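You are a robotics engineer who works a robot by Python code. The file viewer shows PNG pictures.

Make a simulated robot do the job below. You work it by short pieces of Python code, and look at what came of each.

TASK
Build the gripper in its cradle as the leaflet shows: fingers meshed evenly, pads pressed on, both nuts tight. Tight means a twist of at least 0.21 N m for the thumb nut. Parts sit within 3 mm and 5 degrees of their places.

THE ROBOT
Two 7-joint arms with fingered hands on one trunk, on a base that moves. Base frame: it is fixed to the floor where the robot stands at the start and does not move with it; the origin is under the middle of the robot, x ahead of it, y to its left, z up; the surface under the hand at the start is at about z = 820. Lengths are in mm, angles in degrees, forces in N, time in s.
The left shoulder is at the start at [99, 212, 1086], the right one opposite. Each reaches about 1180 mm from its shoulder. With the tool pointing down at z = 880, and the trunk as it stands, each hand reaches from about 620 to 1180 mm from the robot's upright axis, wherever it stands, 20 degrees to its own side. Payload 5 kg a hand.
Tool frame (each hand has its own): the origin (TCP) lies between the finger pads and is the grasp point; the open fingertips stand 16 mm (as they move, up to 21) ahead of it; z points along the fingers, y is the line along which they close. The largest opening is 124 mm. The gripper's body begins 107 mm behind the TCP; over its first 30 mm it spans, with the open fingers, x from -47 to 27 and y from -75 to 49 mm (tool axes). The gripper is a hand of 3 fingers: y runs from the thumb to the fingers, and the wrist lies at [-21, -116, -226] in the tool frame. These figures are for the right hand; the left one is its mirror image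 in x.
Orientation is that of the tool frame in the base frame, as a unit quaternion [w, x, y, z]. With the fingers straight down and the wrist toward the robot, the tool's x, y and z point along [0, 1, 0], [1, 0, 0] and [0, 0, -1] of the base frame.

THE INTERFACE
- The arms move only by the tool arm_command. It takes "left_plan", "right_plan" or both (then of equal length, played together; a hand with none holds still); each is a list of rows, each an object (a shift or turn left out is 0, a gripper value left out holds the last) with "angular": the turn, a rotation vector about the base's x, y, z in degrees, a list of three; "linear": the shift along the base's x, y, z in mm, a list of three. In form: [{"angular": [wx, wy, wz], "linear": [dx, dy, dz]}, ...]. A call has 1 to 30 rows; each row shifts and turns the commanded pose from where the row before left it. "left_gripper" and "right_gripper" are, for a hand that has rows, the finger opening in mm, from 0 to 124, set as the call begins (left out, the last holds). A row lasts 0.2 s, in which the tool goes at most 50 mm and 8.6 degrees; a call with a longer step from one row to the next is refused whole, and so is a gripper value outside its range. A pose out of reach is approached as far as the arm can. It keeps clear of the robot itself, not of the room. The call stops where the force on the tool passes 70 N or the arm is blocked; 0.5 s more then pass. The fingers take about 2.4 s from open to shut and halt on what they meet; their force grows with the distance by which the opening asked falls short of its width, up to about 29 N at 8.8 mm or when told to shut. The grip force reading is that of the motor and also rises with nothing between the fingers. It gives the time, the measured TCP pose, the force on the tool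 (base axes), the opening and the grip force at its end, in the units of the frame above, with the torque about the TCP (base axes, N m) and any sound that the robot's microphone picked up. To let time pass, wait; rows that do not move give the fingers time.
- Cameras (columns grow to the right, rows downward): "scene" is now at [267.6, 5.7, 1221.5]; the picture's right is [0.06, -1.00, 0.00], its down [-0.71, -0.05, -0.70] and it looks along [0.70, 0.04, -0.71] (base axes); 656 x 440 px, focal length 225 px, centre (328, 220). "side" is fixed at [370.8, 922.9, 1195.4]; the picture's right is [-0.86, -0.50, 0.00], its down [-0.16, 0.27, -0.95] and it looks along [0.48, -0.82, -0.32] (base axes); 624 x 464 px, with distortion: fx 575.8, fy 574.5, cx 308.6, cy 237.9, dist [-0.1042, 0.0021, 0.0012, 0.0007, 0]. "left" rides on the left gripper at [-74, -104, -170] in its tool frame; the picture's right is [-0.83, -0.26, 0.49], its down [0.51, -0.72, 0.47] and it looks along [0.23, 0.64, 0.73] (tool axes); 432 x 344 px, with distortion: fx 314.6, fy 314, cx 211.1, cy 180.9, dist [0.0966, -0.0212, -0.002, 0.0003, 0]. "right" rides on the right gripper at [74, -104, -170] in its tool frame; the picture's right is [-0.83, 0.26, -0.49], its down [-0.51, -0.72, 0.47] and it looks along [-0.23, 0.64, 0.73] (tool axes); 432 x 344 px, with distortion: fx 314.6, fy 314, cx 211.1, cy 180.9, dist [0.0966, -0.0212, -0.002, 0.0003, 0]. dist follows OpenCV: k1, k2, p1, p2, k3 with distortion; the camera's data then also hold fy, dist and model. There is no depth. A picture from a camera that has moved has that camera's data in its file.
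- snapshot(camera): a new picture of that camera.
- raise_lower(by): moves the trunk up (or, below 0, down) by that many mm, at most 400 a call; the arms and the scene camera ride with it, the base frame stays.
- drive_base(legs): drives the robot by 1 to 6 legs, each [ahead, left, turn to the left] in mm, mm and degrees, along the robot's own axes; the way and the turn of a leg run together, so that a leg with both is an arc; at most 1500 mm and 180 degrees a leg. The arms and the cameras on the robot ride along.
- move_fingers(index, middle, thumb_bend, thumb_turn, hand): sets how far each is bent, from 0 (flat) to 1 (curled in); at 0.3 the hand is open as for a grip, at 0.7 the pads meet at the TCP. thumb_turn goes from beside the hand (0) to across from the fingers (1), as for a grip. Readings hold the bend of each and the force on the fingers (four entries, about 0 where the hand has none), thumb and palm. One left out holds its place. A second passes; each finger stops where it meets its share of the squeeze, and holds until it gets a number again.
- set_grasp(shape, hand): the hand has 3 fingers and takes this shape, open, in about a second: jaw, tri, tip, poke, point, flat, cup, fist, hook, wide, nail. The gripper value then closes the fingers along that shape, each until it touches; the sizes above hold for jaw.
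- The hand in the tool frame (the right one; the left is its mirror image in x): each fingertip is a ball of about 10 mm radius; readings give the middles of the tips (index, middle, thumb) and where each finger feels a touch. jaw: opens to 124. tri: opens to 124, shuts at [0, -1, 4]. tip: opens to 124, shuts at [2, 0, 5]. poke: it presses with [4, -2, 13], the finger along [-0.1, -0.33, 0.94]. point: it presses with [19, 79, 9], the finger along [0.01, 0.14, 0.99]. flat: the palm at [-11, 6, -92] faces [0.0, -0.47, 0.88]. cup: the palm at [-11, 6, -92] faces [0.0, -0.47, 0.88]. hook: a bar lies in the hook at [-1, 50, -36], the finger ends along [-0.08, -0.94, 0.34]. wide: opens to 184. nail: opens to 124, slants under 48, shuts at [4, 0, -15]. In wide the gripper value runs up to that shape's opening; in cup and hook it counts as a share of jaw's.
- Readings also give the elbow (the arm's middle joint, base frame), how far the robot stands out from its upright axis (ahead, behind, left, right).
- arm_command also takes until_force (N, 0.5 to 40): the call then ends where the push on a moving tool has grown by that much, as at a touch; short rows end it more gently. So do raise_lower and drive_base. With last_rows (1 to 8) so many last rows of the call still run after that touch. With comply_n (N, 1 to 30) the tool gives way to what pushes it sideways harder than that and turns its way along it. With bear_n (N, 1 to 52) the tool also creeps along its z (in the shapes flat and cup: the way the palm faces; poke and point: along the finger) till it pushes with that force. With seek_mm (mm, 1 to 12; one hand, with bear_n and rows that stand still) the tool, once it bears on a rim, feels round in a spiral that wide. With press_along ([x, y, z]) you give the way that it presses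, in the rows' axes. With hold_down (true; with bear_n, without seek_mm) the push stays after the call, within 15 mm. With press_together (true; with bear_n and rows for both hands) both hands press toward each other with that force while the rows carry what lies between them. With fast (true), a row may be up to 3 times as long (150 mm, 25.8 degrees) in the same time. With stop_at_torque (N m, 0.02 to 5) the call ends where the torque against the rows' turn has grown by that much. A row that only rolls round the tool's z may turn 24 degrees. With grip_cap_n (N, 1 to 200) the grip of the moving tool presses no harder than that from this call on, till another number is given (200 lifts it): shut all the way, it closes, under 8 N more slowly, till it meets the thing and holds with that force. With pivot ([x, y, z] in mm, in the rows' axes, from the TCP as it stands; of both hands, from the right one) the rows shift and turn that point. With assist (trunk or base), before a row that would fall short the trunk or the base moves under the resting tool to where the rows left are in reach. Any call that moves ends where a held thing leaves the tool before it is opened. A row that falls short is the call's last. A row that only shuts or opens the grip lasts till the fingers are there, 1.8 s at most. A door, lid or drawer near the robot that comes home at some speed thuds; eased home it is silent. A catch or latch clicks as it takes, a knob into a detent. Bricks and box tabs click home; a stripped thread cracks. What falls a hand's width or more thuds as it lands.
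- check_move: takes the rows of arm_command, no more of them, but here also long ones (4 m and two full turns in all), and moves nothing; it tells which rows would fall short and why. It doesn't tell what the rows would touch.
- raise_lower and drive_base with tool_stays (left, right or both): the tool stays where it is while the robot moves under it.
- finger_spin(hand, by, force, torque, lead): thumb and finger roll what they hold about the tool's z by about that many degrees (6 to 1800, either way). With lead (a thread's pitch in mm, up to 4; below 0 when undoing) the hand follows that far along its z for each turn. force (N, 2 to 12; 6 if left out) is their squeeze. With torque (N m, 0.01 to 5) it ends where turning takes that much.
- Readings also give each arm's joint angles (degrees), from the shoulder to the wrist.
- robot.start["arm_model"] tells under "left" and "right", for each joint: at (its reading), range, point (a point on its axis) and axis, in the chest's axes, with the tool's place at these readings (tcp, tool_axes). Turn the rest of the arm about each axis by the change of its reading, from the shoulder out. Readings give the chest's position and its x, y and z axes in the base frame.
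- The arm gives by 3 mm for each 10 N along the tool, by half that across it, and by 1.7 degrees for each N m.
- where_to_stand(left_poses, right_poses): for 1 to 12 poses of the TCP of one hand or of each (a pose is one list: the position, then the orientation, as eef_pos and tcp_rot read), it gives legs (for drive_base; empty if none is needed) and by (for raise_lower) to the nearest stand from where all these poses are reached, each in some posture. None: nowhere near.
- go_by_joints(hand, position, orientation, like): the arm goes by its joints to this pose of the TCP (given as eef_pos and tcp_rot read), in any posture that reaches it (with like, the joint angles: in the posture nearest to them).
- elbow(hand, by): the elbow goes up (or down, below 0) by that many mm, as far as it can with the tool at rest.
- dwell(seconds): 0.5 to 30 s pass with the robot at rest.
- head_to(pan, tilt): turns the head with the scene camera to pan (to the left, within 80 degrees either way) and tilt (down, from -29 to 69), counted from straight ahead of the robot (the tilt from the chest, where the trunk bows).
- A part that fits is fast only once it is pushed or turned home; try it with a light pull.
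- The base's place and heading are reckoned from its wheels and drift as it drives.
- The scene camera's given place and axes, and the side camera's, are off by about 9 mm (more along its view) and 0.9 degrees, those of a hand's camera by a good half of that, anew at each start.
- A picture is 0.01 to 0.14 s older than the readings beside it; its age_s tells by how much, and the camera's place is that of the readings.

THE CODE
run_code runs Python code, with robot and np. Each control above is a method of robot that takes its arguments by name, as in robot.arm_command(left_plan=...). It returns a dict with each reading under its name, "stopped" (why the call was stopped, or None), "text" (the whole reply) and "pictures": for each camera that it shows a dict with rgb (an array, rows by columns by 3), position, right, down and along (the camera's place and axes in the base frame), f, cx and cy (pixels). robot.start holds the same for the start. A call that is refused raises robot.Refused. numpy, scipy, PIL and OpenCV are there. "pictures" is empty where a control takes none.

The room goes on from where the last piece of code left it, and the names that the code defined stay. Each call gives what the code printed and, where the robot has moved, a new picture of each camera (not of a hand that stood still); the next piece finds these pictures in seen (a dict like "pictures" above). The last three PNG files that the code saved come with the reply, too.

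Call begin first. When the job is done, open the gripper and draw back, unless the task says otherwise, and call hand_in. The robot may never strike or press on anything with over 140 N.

Request:
begin()

```text
The code runs in /workdir/runs/start0.
t: 0.0
left_eef_pos: [613.2, 558.3, 1093.6]
left_tcp_rot: [0.001, 0.707, 0.707, 0.0]
left_force: [-0.8, -0.4, 0.1]
left_ft_torque: [0.01, 0.0, 0.02]
left_width: 123.7
left_grasp_force: 0.0
left_shape: jaw
left_bend: [0.3, 0.3, 0.3, 0.97]
left_finger forces: [0.0, 0.0, 0.1, 0.1, 0.1, 0.0]
left_fingertips: [[-8.8, 70.6, 4.0], [15.9, 70.8, 5.9], [-0.4, -72.2, 1.4]]
left_joint angles: [66.7, 81.4, 6.6, 109.4, 81.9, -92.9, 18.2]
left_elbow: [164.2, 686.5, 1044.9]
right_eef_pos: [705.3, -76.8, 1079.7]
right_tcp_rot: [0.0, 0.707, 0.707, 0.0]
right_force: [0.2, 0.3, -0.2]
right_ft_torque: [0.0, 0.02, -0.01]
right_width: 123.5
right_grasp_force: 0.0
right_shape: jaw
right_bend: [0.3, 0.3, 0.3, 0.97]
right_finger forces: [0.1, 0.1, 0.0, 0.0, 0.1, 0.1]
right_fingertips: [[9.4, 71.1, 4.2], [-16.1, 71.9, 4.3], [0.5, -72.0, 1.6]]
right_joint angles: [116.2, 32.0, -47.9, 116.0, 57.8, -115.2, 61.8]
right_elbow: [514.4, -441.7, 1038.8]
trunk travel left (down, up): [-275.0, 288.0]
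robot x, y, heading: [4.3, -2.5, -0.0]
stands out: [801.0, 297.0, 765.0, 535.0]
chest position: [81.9, -0.3, 1098.6]
chest axes: [[0.8074, 0.0, -0.59], [0.0, 1.0, 0.0], [0.59, 0.0, 0.8074]]
head pan, tilt: [3.6, 45.5]
at 0 s; pictures: scene, right, left, side
```

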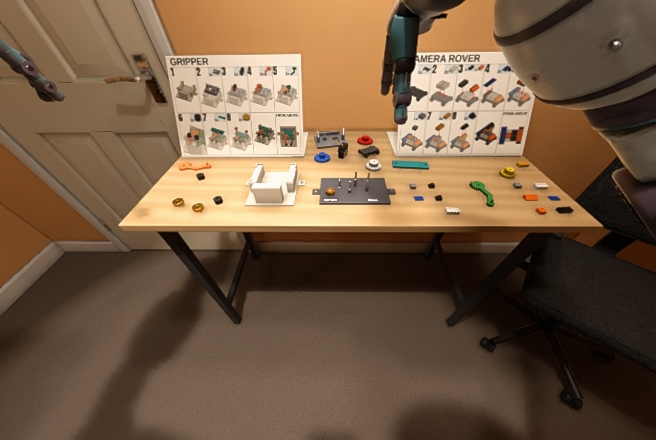

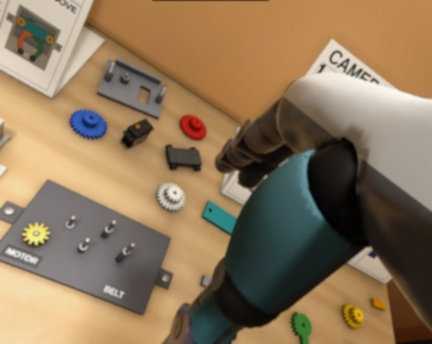

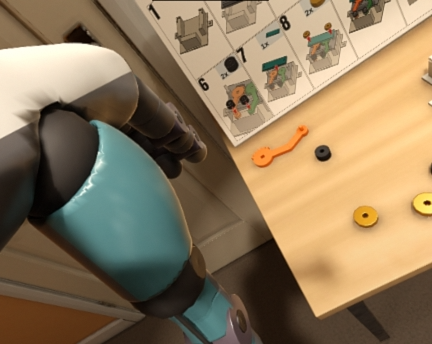

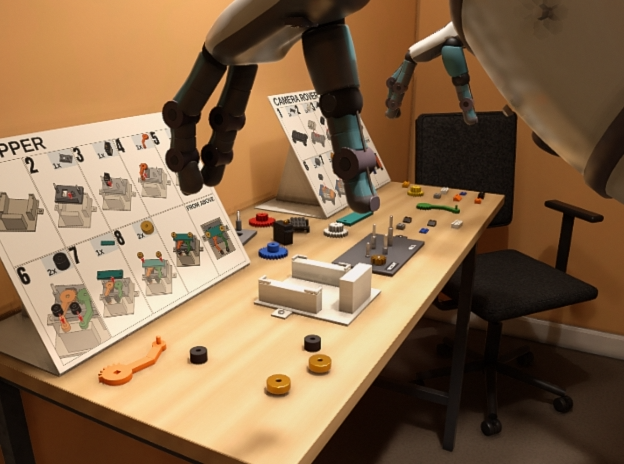

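```python
import numpy as np, cv2, time
from PIL import Image
from scipy.spatial.transform import Rotation as Rot
print(robot.start.keys())
for k,v in robot.start['pictures'].items():
    print(k,{a:(b if a!='rgb' else b.shape) for a,b in v.items()})
print(robot.start['arm_model'])
def crop(p,box,s=4,name='c.png'):
    im=Image.fromarray(p['rgb'] if isinstance(p,dict) else p).crop(box)
    im=im.resize((int(im.width*s),int(im.height*s)),Image.BICUBIC); im.save(name); return im
P=robot.start['pictures']
crop(P['scene'],(150,45,430,225),4.5,'a.png')
crop(P['scene'],(370,45,610,235),4.5,'b.png')
crop(P['side'],(0,100,480,420),2.7,'c.png')
```

```text
dict_keys(['stopped', 'text', 't', 'left_eef_pos', 'left_tcp_rot', 'left_force', 'left_ft_torque', 'left_width', 'left_grasp_force', 'left_shape', 'left_bend', 'left_finger forces', 'left_fingertips', 'left_joint angles', 'left_elbow', 'right_eef_pos', 'right_tcp_rot', 'right_force', 'right_ft_torque', 'right_width', 'right_grasp_force', 'right_shape', 'right_bend', 'right_finger forces', 'right_fingertips', 'right_joint angles', 'right_elbow', 'trunk travel left (down, up)', 'robot x, y, heading', 'stands out', 'chest position', 'chest axes', 'head pan, tilt', 'pictures', 'arm_model'])
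scene {'position': array([ 267.6,    5.7, 1221.5]), 'right': array([ 0.0633, -0.998 ,  0.    ]), 'down': array([-0.7118, -0.0451, -0.7009]), 'along': array([ 0.6995,  0.0443, -0.7132]), 'f': 225.1, 'cx': 328.0, 'cy': 220.0, 'age_s': 0.014, 'rgb': (440, 656, 3)}
right {'position': array([ 601.5,   -3.5, 1249.9]), 'right': array([ 0.2615, -0.8301,  0.4925]), 'down': array([-0.7221, -0.5068, -0.4709]), 'along': array([ 0.6404, -0.2325, -0.732 ]), 'f': 314.6, 'cx': 211.1, 'cy': 180.9, 'fy': 314.0, 'dist': array([ 0.0966, -0.0212, -0.002 ,  0.0003,  0.    ]), 'model': 'radial', 'age_s': 0.027, 'rgb': (344, 432, 3)}
left {'position': array([ 509. ,  486. , 1263.5]), 'right': array([-0.26  , -0.8308, -0.4923]), 'down': array([-0.7217,  0.5059, -0.4724]), 'along': array([ 0.6414,  0.2325, -0.7311]), 'f': 314.6, 'cx': 211.1, 'cy': 180.9, 'fy': 314.0, 'dist': array([ 0.0966, -0.0212, -0.002 ,  0.0003,  0.    ]), 'model': 'radial', 'age_s': 0.042, 'rgb': (344, 432, 3)}
side {'position': array([ 370.8,  922.9, 1195.4]), 'right': array([-0.8642, -0.5032,  0.    ]), 'down': array([-0.1595,  0.2739, -0.9484]), 'along': array([ 0.4772, -0.8196, -0.3169]), 'f': 575.8, 'cx': 308.6, 'cy': 237.9, 'fy': 574.5, 'dist': array([-0.1042,  0.0021,  0.0012,  0.0007,  0.    ]), 'model': 'radial', 'age_s': 0.036, 'rgb': (464, 624, 3)}
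{'left': {'at': [66.68, 81.38, 6.61, 109.39, 81.93, -92.88, 18.21], 'range': [[-66.0, 170.0], [-23.0, 147.0], [-147.0, 147.0], [2.0, 144.0], [-164.0, 164.0], [-115.0, 115.0], [-172.0, 172.0]], 'point': [[20.0, 127.9, 0.0], [20.0, 211.7, 0.0], [39.8, 353.6, -8.5], [96.2, 685.3, 6.0], [136.4, 674.9, 145.8], [204.4, 581.3, 422.8], [257.1, 581.3, 406.9]], 'axis': [[0.0, -1.0, 0.0], [0.3959, 0.0, 0.9183], [-0.1377, -0.9887, 0.0594], [0.9474, -0.1489, -0.2831], [-0.2267, 0.312, -0.9227], [-0.0905, -0.95, -0.299], [-0.9571, 0.0001, 0.2896]], 'slides': [False, False, False, False, False, False, False], 'tcp': [431.0, 559.9, 309.1], 'tool_axes': [[0.0001, 1.0, -0.0001], [0.8073, 0.0, 0.5901], [0.5901, -0.0001, -0.8073]]}, 'right': {'at': [116.18, 32.0, -47.85, 115.99, 57.79, -115.17, 61.78], 'range': [[-66.0, 170.0], [-23.0, 147.0], [-147.0, 147.0], [2.0, 144.0], [-164.0, 164.0], [-115.0, 115.0], [-172.0, 172.0]], 'point': [[20.0, -128.0, 0.0], [20.0, -211.7, 0.0], [129.2, -287.8, 53.7], [386.1, -442.6, 206.8], [371.6, -337.2, 306.4], [286.7, -97.7, 466.5], [339.4, -97.7, 450.6]], 'axis': [[0.0, -1.0, 0.0], [0.4412, 0.0, -0.8974], [0.7611, -0.5298, 0.3741], [-0.6462, -0.5691, 0.5085], [-0.2828, 0.7974, 0.5331], [0.2554, -0.4731, 0.8432], [0.957, -0.0001, -0.2899]], 'slides': [False, False, False, False, False, False, False], 'tcp': [513.2, -76.4, 352.7], 'tool_axes': [[0.0001, 1.0, 0.0002], [0.8075, -0.0002, 0.5898], [0.5898, 0.0001, -0.8075]]}}
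at 0 s; pictures: a.png, b.png, c.png
```

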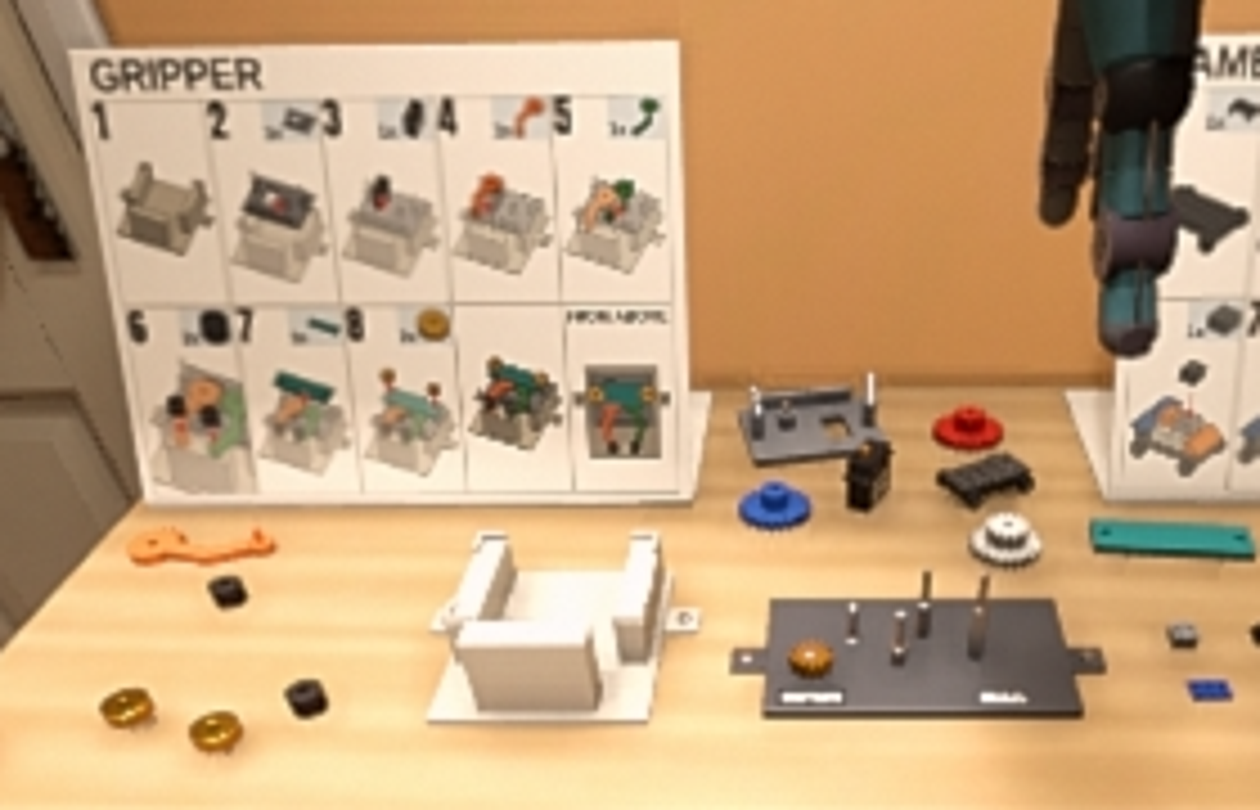

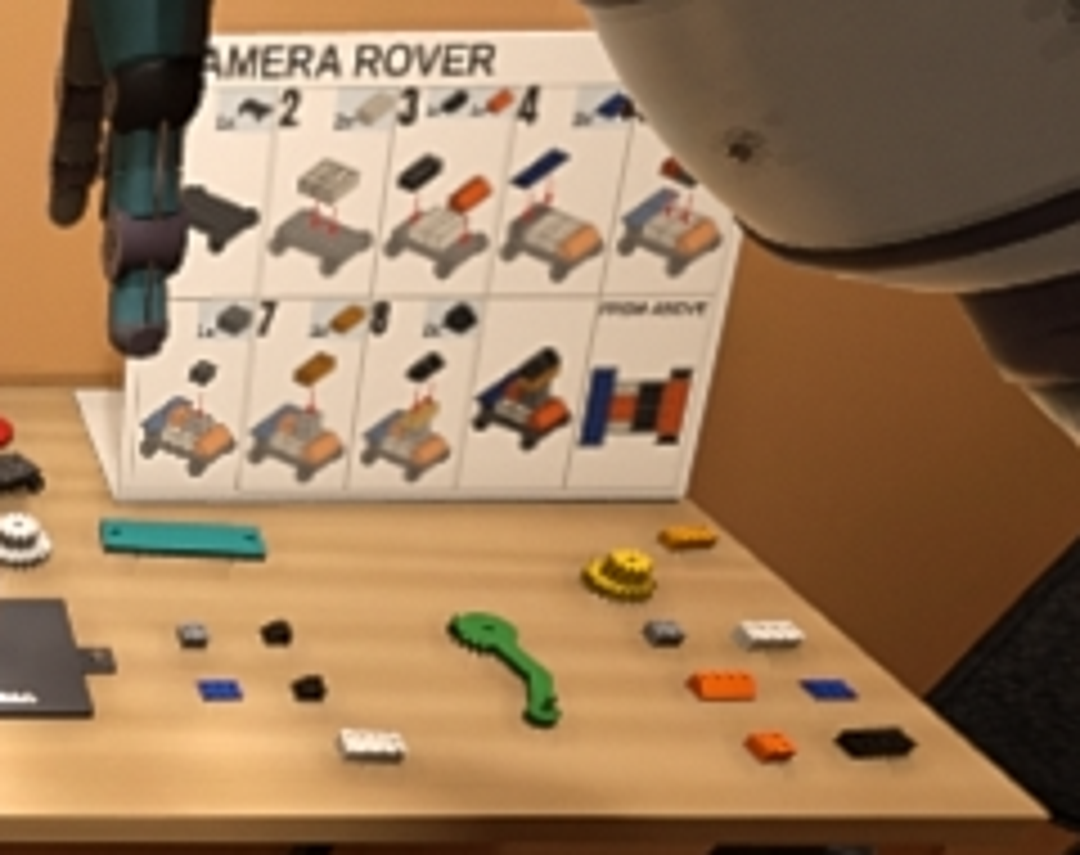

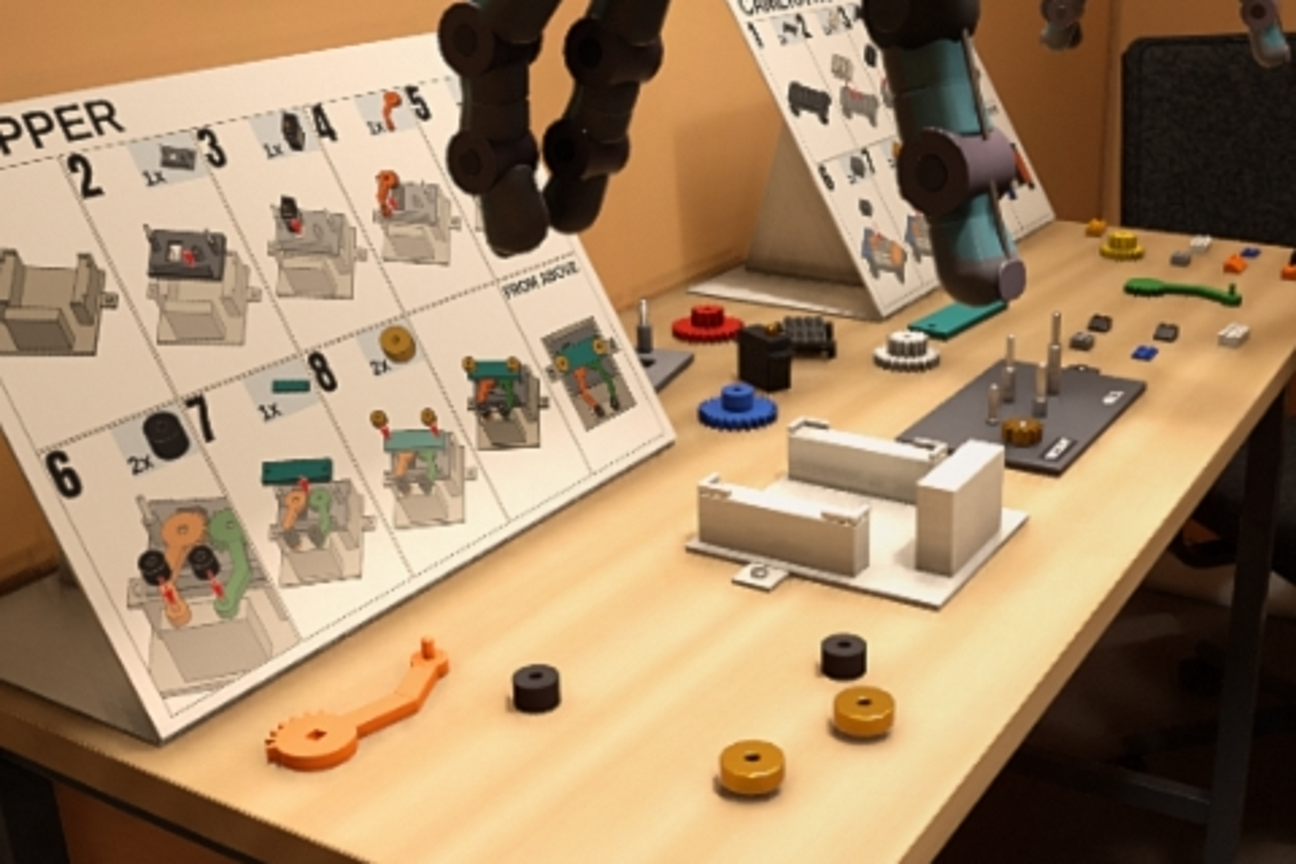

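```python
def Kd(p):
    K=np.array([[p['f'],0,p['cx']],[0,p.get('fy',p['f']),p['cy']],[0,0,1.]])
    return K,np.array(p.get('dist',np.zeros(5)),float)
def camR(p):
    M=np.array([p['right'],p['down'],p['along']],float).T
    u,s,vt=np.linalg.svd(M); return u@vt
def ray(p,uv):
    K,d=Kd(p)
    n=cv2.undistortPoints(np.array([[uv]],float),K,d)[0,0]
    v=camR(p)@np.array([n[0],n[1],1.]); return np.array(p['position'],float),v/np.linalg.norm(v)
def onz(p,uv,z):
    o,v=ray(p,uv); return o+v*(z-o[2])/v[2]
def proj(p,X):
    K,d=Kd(p); X=np.atleast_2d(np.array(X,float))
    c=(X-np.array(p['position']))@camR(p)
    return cv2.projectPoints(c,np.zeros(3),np.zeros(3),K,d)[0][:,0,:]
def tri(obs):
    A=np.zeros((3,3));b=np.zeros(3)
    for p,uv in obs:
        o,v=ray(p,uv);M=np.eye(3)-np.outer(v,v);A+=M;b+=M@o
    X=np.linalg.solve(A,b)
    return X,[np.round(proj(p,X)[0]-uv,1) for p,uv in obs]
np.set_printoptions(precision=2,suppress=True,linewidth=160)
S=P['scene']
pts={'orange gear':(184,166),'orange tip':(209,166),'pad1':(201,177),'pad2':(218,201),'nut1':(178,203),'nut2':(198,208),'cradle fl':(245,205),'cradle fr':(294,205),'base':(329,140),'servo':(343,155),'cover':(411,165),'green gear':(478,186),'green tip':(490,203),'leaf bl':(182,156),'leaf br':(304,156),'tab fl':(119,226),'tab fr':(602,227),'tab back':(345,131),'leaf2 bl':(396,156),'leaf2 br':(523,156)}
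for k,v in pts.items(): print(k,onz(S,v,822))
print(tri([(S,(178,202)),(P['side'],(278,382)),(P['left'],(365,215))]))
print(tri([(S,(201,176)),(P['side'],(198,351)),(P['left'],(323,151))]))
print(tri([(S,(322,155)),(P['side'],(273,247)),(P['right'],(88,121))]))
print(tri([(S,(302,54)),(P['side'],(190,109))]))
```

```text
orange gear [875.77 514.04 822.  ]
orange tip [880.92 432.8  822.  ]
pad1 [819.12 430.49 822.  ]
pad2 [712.67 332.98 822.  ]
nut1 [697.84 436.95 822.  ]
nut2 [681.91 374.01 822.  ]
cradle fl [701.32 254.64 822.  ]
cradle fr [709.58 124.43 822.  ]
base [1087.7    53.85  822.  ]
servo [978.7   -1.45 822.  ]
cover [ 928.62 -224.74  822.  ]
green gear [ 826.16 -398.09  822.  ]
green tip [ 750.9  -399.97  822.  ]
leaf bl [936.76 553.28 822.  ]
leaf br [963.41 132.84 822.  ]
tab fl [607.   535.01 822.  ]
tab fr [ 677.62 -631.23  822.  ]
tab back [1170.59   -6.39  822.  ]
leaf2 bl [ 983.51 -184.21  822.  ]
leaf2 br [1011.26 -621.89  822.  ]
(array([698.13, 437.09, 823.05]), [array([-0.2,  0.6]), array([-2.1, -1.5]), array([1.2, 0.5])])
(array([823.06, 431.37, 823.78]), [array([ 0.1, -0.2]), array([-0.7, -0.3]), array([0.7, 0.8])])
(array([937.9 ,  77.82, 839.37]), [array([-2.9,  0.8]), array([ 0.9, -0.7]), array([6.3, 1.5])])
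(array([1075.08,  133.66, 1091.66]), [array([-0. , -0.2]), array([0. , 0.2])])
at 0 s; pictures: none, as the robot has not moved
```

```python
ST={'r':robot.start}
def upd(r):
    ST['r']=r
    if r.get('stopped'): print('STOPPED:',r['stopped'])
    return r
def q2R(q): return Rot.from_quat([q[1],q[2],q[3],q[0]])
def R2q(R):
    q=R.as_quat(); return [float(q[3]),float(q[0]),float(q[1]),float(q[2])]
def pose(h,r=None):
    r=r or ST['r']; return np.array(r[h+'_eef_pos'],float),q2R(r[h+'_tcp_rot'])
DOWN=Rot.from_matrix(np.array([[0,1,0],[1,0,0],[0,0,-1.]]).T)
def ori(yaw=0,pitch=0,roll=0):
    # yaw about base z; pitch>0 : fingers lean forward; 
    return Rot.from_euler('z',yaw,degrees=True)*Rot.from_euler('y',-pitch,degrees=True)*Rot.from_euler('x',roll,degrees=True)*DOWN
def rows_to(p0,R0,p1,R1,step=35,astep=7):
    d=np.array(p1,float)-p0; w=(R1*R0.inv()).as_rotvec(degrees=True)
    n=int(max(1,np.ceil(np.linalg.norm(d)/step),np.ceil(np.linalg.norm(w)/astep)))
    return [{'linear':[float(a) for a in d/n],'angular':[float(a) for a in w/n]} for _ in range(n)]
def status(h,r=None):
    r=r or ST['r']; p,R=pose(h,r)
    e=(R*DOWN.inv()).as_euler('ZYX',degrees=True)
    print(h,'t',r['t'],'pos',p,'ypr',np.array([e[0],-e[1],e[2]]),'F',r[h+'_force'],'T',r[h+'_ft_torque'],'w',r[h+'_width'],'gf',r[h+'_grasp_force'])
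def cmd(h,rows,g=None,**kw):
    a={h+'_plan':rows}
    if g is not None: a[h+'_gripper']=float(g)
    return upd(robot.arm_command(**a,**kw))
def goto(h,p=None,R=None,g=None,step=35,astep=7,quiet=False,**kw):
    p0,R0=pose(h)
    if p is None:p=p0
    if R is None:R=R0
    rows=rows_to(p0,R0,p,R,step,astep)
    while rows:
        r=cmd(h,rows[:30],g,**kw); rows=rows[30:]
        if r['stopped']: break
    if not quiet: status(h)
    return r
def chk(h,way,p0=None,R0=None):
    p0,R0=pose(h); rows=[]
    for p,R in way:
        rows.append({'linear':[float(a) for a in np.array(p)-p0],'angular':[float(a) for a in (R*R0.inv()).as_rotvec(degrees=True)]}); p0=np.array(p,float);R0=R
    r=robot.check_move(**{h+'_plan':rows}); print(r['text'][:900]); return r
def snap(c):
    r=robot.snapshot(camera=c); return r['pictures'][c]
chk('left',[([800,480,1000],ori(-16,10))])
chk('left',[([850,480,1000],ori(-16,10)),([850,250,1000],ori(-16,10))])
```

```text
every row is in reach
left fingertips at the last pose, as now bent (base frame): [[865.0, 453.0, 1008.0], [872.0, 477.0, 1007.0], [732.0, 501.0, 985.0]]
every row is in reach
left fingertips at the last pose, as now bent (base frame): [[915.0, 223.0, 1008.0], [922.0, 247.0, 1007.0], [782.0, 271.0, 985.0]]
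at 0 s; pictures: scene, side
```

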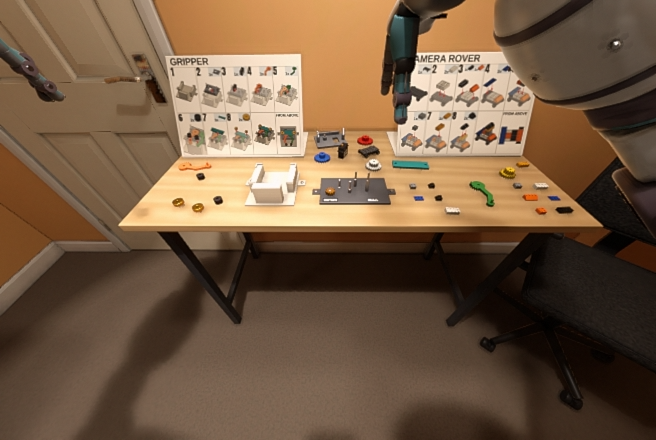

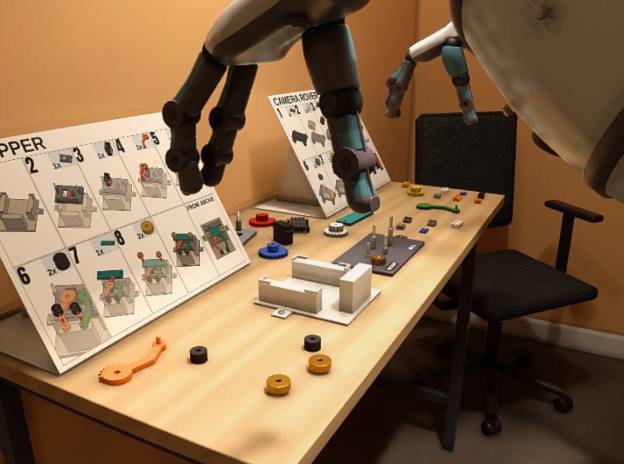

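```python
r=goto('left',[820,520,990],ori(-10,10))
print(r['text'])
crop(r['pictures']['left'],(0,0,432,344),3,'a.png')
```

```text
left t 1.9 pos [819.7 519.5 992.9] ypr [-10.09   9.69  -0.04] F [-0.4, -0.2, -0.3] T [-0.02, 0.0, 0.03] w 123.7 gf 0.1
t: 1.9
left_eef_pos: [819.7, 519.5, 992.9]
left_tcp_rot: [0.065, 0.764, 0.64, 0.054]
left_force: [-0.4, -0.2, -0.3]
left_ft_torque: [-0.02, 0.0, 0.03]
left_width: 123.7
left_grasp_force: 0.1
left_shape: jaw
left_bend: [0.3, 0.3, 0.3, 0.97]
left_finger forces: [0.1, 0.0, 0.1, 0.1, 0.1, 0.1]
left_fingertips: [[-8.8, 70.6, 4.0], [15.9, 70.8, 5.9], [-0.4, -72.2, 1.4]]
left_joint angles: [85.2, 59.8, -16.4, 93.2, 65.9, -79.1, 2.9]
left_elbow: [308.6, 620.3, 945.7]
right_eef_pos: [705.4, -76.7, 1079.8]
right_tcp_rot: [0.0, 0.707, 0.707, 0.0]
right_force: [-1.0, -0.3, 0.4]
right_ft_torque: [-0.04, -0.02, 0.01]
right_width: 123.8
right_grasp_force: 0.1
right_shape: jaw
right_bend: [0.3, 0.3, 0.3, 0.97]
right_finger forces: [0.0, 0.1, 0.1, 0.1, 0.0, 0.0]
right_fingertips: [[9.4, 71.1, 4.2], [-16.1, 71.9, 4.3], [0.5, -72.0, 1.6]]
right_joint angles: [116.2, 32.0, -47.9, 116.0, 57.8, -115.2, 61.8]
right_elbow: [514.4, -441.7, 1038.8]
left joints allow a turn about the tool's z of: [160.0, -170.0]
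trunk travel left (down, up): [-275.0, 288.0]
robot x, y, heading: [4.4, -2.5, -0.0]
stands out: [912.0, 297.0, 706.0, 535.0]
chest position: [81.9, -0.3, 1098.6]
chest axes: [[0.8074, 0.0001, -0.59], [-0.0001, 1.0, 0.0], [0.59, 0.0, 0.8074]]
head pan, tilt: [3.6, 45.5]
Traceback (most recent call last):
  File "code4", line 4, in <module>
    crop(r['pictures']['left'],(0,0,432,344),3,'a.png')
         ~~~~~~~~~~~~~^^^^^^^^
KeyError: 'left'
at 2 s; pictures: scene, left, side
```

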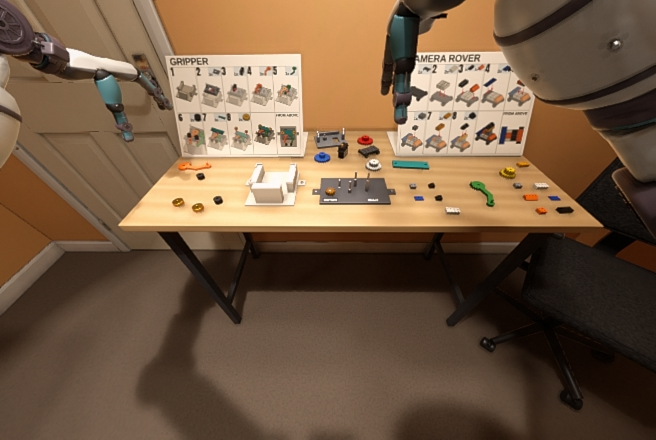

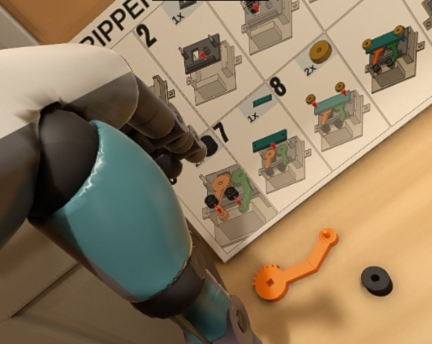

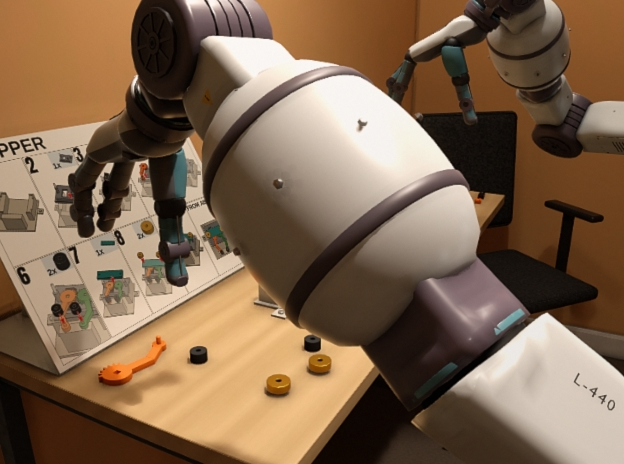

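```python
LO=np.array([936.8,553.3,822.]); LU=np.array([26.6,-420.5,0]);LU/=np.linalg.norm(LU)
LV=np.array([1075,133.7,1091.7])-np.array([963.4,132.8,822]); LV-=LU*(LV@LU); LV/=np.linalg.norm(LV)
def rect(p,O,U,V,ur,vr,s,name=None,interp=cv2.INTER_CUBIC):
    us=np.arange(ur[0],ur[1],1/s); vs=np.arange(vr[1],vr[0],-1/s)
    uu,vv=np.meshgrid(us,vs)
    X=np.array(O,float)+uu[...,None]*np.array(U,float)+vv[...,None]*np.array(V,float)
    c=(X.reshape(-1,3)-np.array(p['position']))@camR(p)
    K,d=Kd(p); x=c[:,0]/c[:,2]; y=c[:,1]/c[:,2]; r2=x*x+y*y
    k=1+d[0]*r2+d[1]*r2*r2
    xd=x*k+2*d[2]*x*y+d[3]*(r2+2*x*x); yd=y*k+d[2]*(r2+2*y*y)+2*d[3]*x*y
    mx=(K[0,0]*xd+K[0,2]); my=(K[1,1]*yd+K[1,2]); bad=(c[:,2]<=0)|(r2>2.5 if np.any(d) else False); mx[bad]=-10
    im=cv2.remap(p['rgb'],mx.reshape(uu.shape).astype('f4'),my.reshape(uu.shape).astype('f4'),interp)
    if name: Image.fromarray(im).save(name)
    return im
LP=[]
goto('left',[870,500,1030],ori(-5,28))
p=snap('left');LP.append(p)
rect(p,LO,LU,LV,(0,420),(0,300),3.2,'a.png');
```

```text
left t 2.9 pos [ 869.7  500.8 1029.4] ypr [-4.68 28.19  0.01] F [0.8, 0.5, -0.6] T [0.03, 0.04, 0.0] w 123.7 gf 0.0
at 3 s; pictures: scene, left, side, a.png
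```

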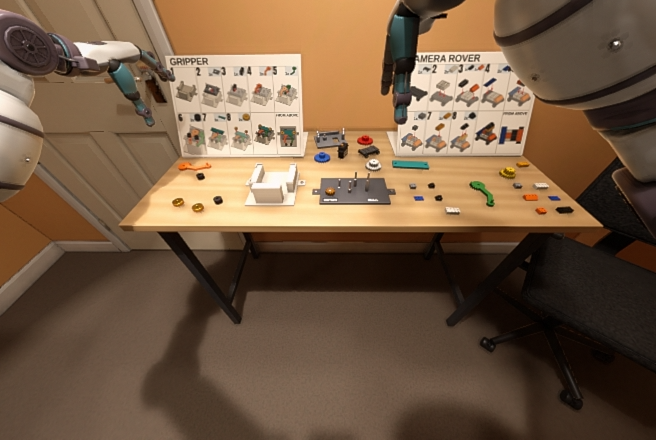

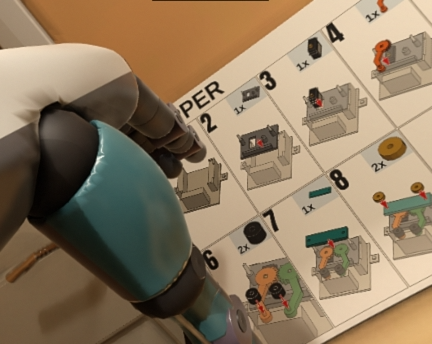

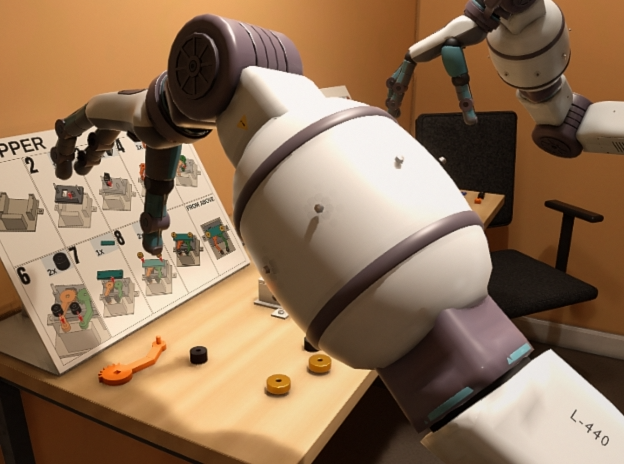

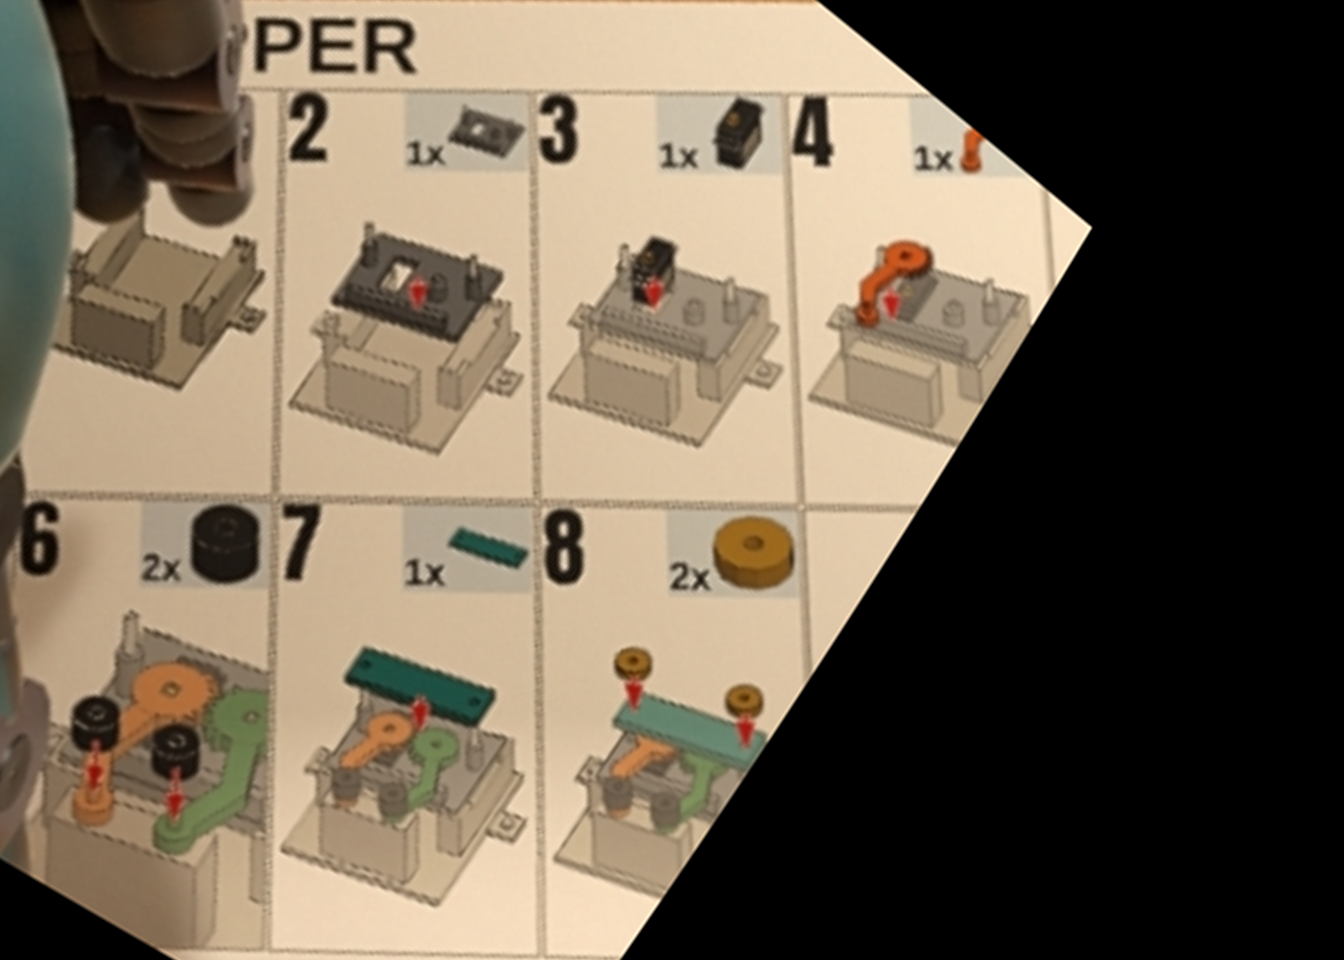

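```python
upd(robot.set_grasp(shape='fist',hand='left'))
LN=np.cross(LU,LV); print(LN)
def leafdist(p,R):
    pts=np.array([[x,y,z] for x in(-37,37) for y,z in((52,-13),(-65,-13),(52,-100))])
    return ((R.apply(pts)+p-LO)@LN).min(), (R.apply([-74,-104,-170])+p-LO)@LN
R=ori(-5,15)
for p in ([940,330,1010],[900,330,930]): print(leafdist(np.array(p),R))
goto('left',[930,340,1015],R)
p=snap('left');LP.append(p)
rect(p,LO,LU,LV,(160,420),(100,300),5,'a.png');
goto('left',[895,320,925],R)
p=snap('left');LP.append(p)
rect(p,LO,LU,LV,(220,420),(0,150),6.5,'b.png');
```

```text
[-0.92 -0.06  0.38]
(np.float64(43.85489805500031), np.float64(276.54541010484223))
(np.float64(50.200520077772524), np.float64(282.89103212761444))
left t 6.1 pos [ 929.8  339.4 1015.1] ypr [-5.17 14.96  0.19] F [0.1, 0.6, 0.2] T [0.0, 0.04, 0.02] w 0.0 gf 0.1
left t 7.0 pos [896.8 319.8 924.2] ypr [-5.44 15.2   0.32] F [-0.3, -0.4, -0.3] T [0.01, 0.0, 0.03] w 0.0 gf 0.0
at 7 s; pictures: scene, left, side, a.png, b.png
```

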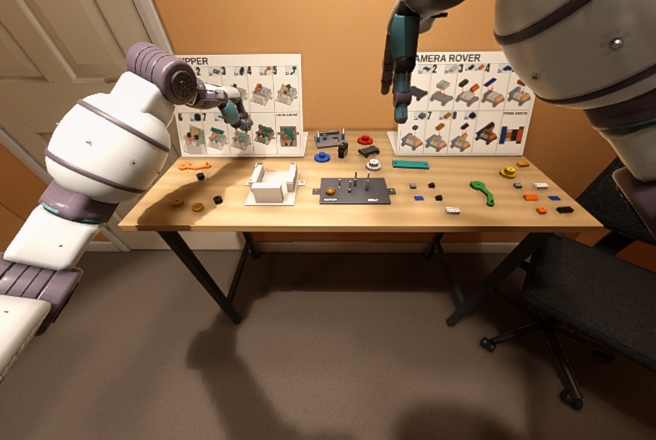

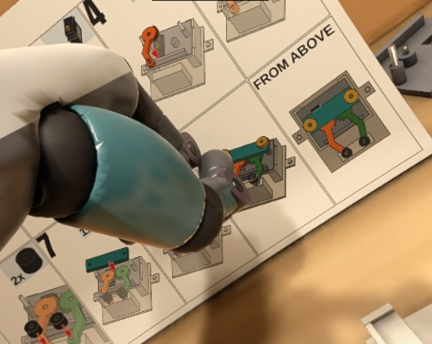

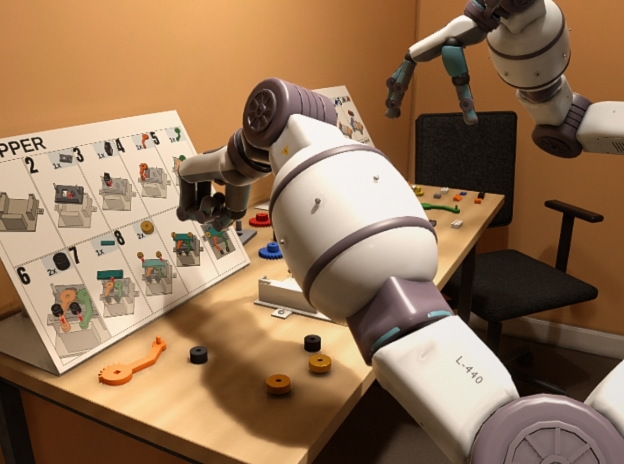

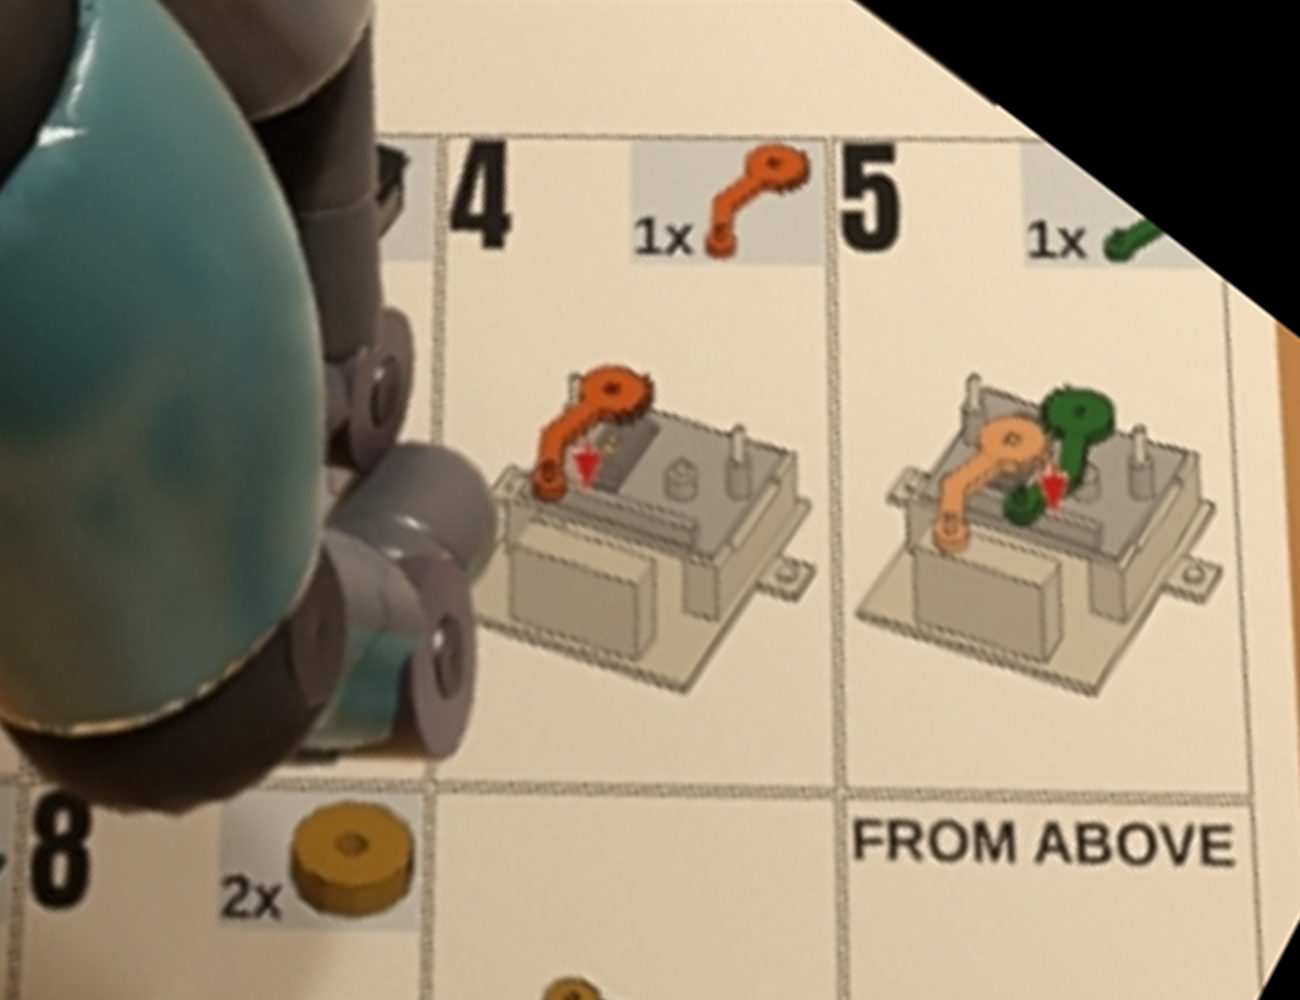

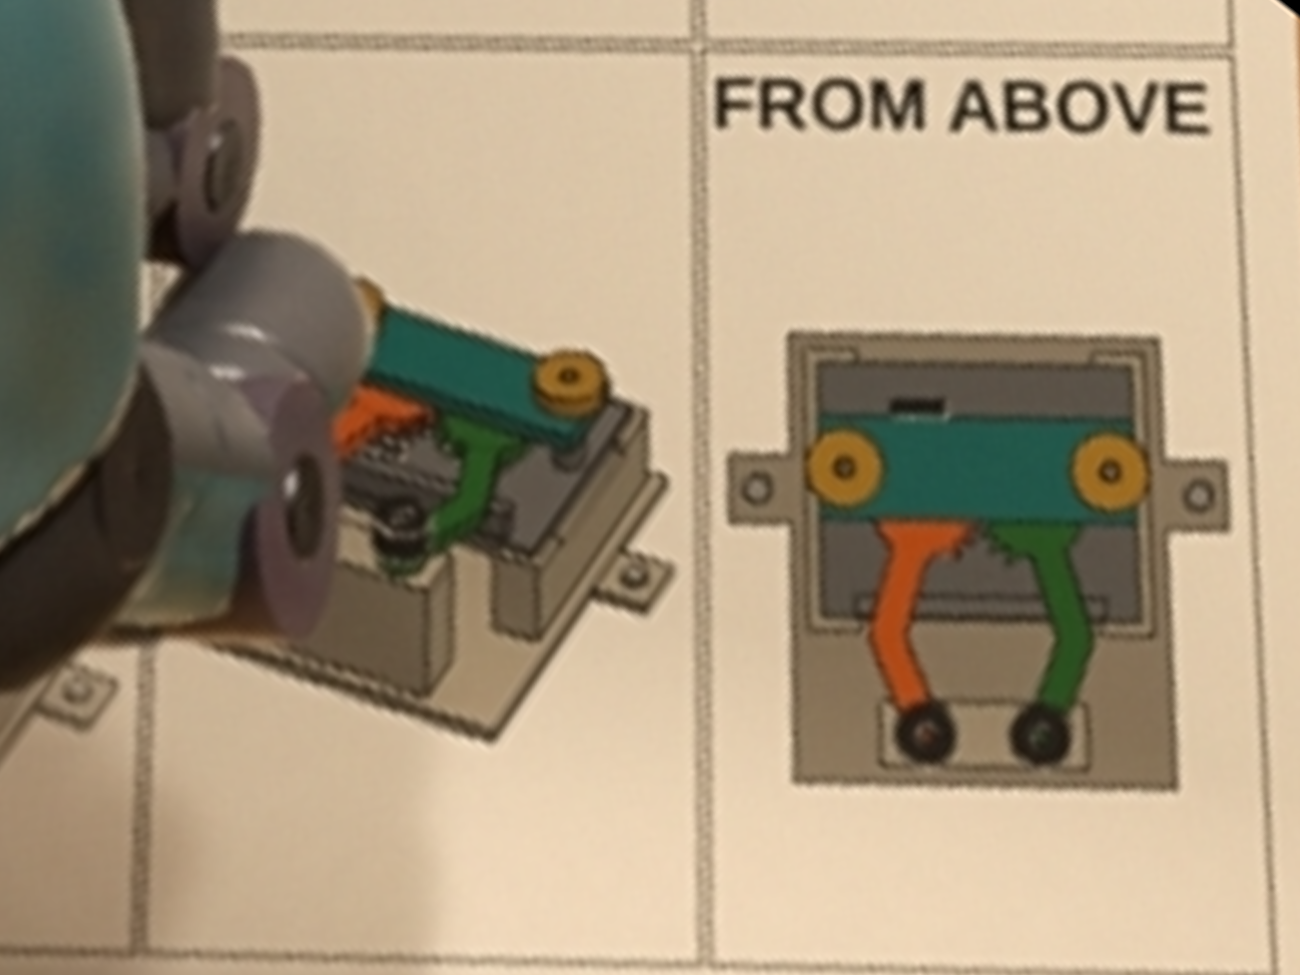

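```python
print(ST['r']['left_elbow'],ST['r']['left_joint angles'])
R=ori(-5,15)
goto('left',[905,400,1010],R)
print(leafdist(np.array([935,490,1020]),R))
goto('left',[935,490,1020],R)
p=snap('left');LP.append(p)
rect(p,LO,LU,LV,(80,250),(145,280),7.5,'a.png');
goto('left',[940,430,1020],R)
p=snap('left');LP.append(p)
rect(p,LO,LU,LV,(160,330),(145,280),7.5,'b.png');
goto('left',[890,540,960],ori(-5,8))
p=snap('left');LP.append(p)
rect(p,LO,LU,LV,(0,200),(0,150),6.5,'c.png');
print(ST['r']['left_elbow'],ST['r']['left_joint angles'])
```

```text
[394.6, 529.0, 883.2] [86.3, 43.7, -27.1, 100.1, 41.4, -75.9, 23.0]
left t 8.4 pos [ 904.5  398.5 1011. ] ypr [-4.5  14.65 -0.57] F [0.2, 0.1, -1.2] T [-0.01, -0.02, -0.04] w 0.0 gf 0.0
(np.float64(42.949825946129494), np.float64(275.6403379959714))
left t 9.4 pos [ 935.8  491.4 1018.3] ypr [-4.82 14.8  -0.03] F [0.9, 0.4, -0.1] T [-0.01, 0.0, -0.02] w 0.0 gf 0.1
left t 10.3 pos [ 941.   428.  1018.8] ypr [-5.22 15.46 -0.11] F [-0.1, -0.1, -0.3] T [-0.02, 0.0, -0.03] w 0.0 gf 0.0
left t 11.6 pos [887.5 540.3 963.6] ypr [-4.98  7.7   0.25] F [-0.3, 0.0, 0.3] T [-0.01, -0.03, 0.02] w 0.0 gf 0.1
[361.3, 584.4, 942.3] [92.1, 53.0, -21.6, 81.2, 58.1, -78.3, 1.3]
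at 12 s; pictures: scene, left, side, a.png, b.png, c.png
```

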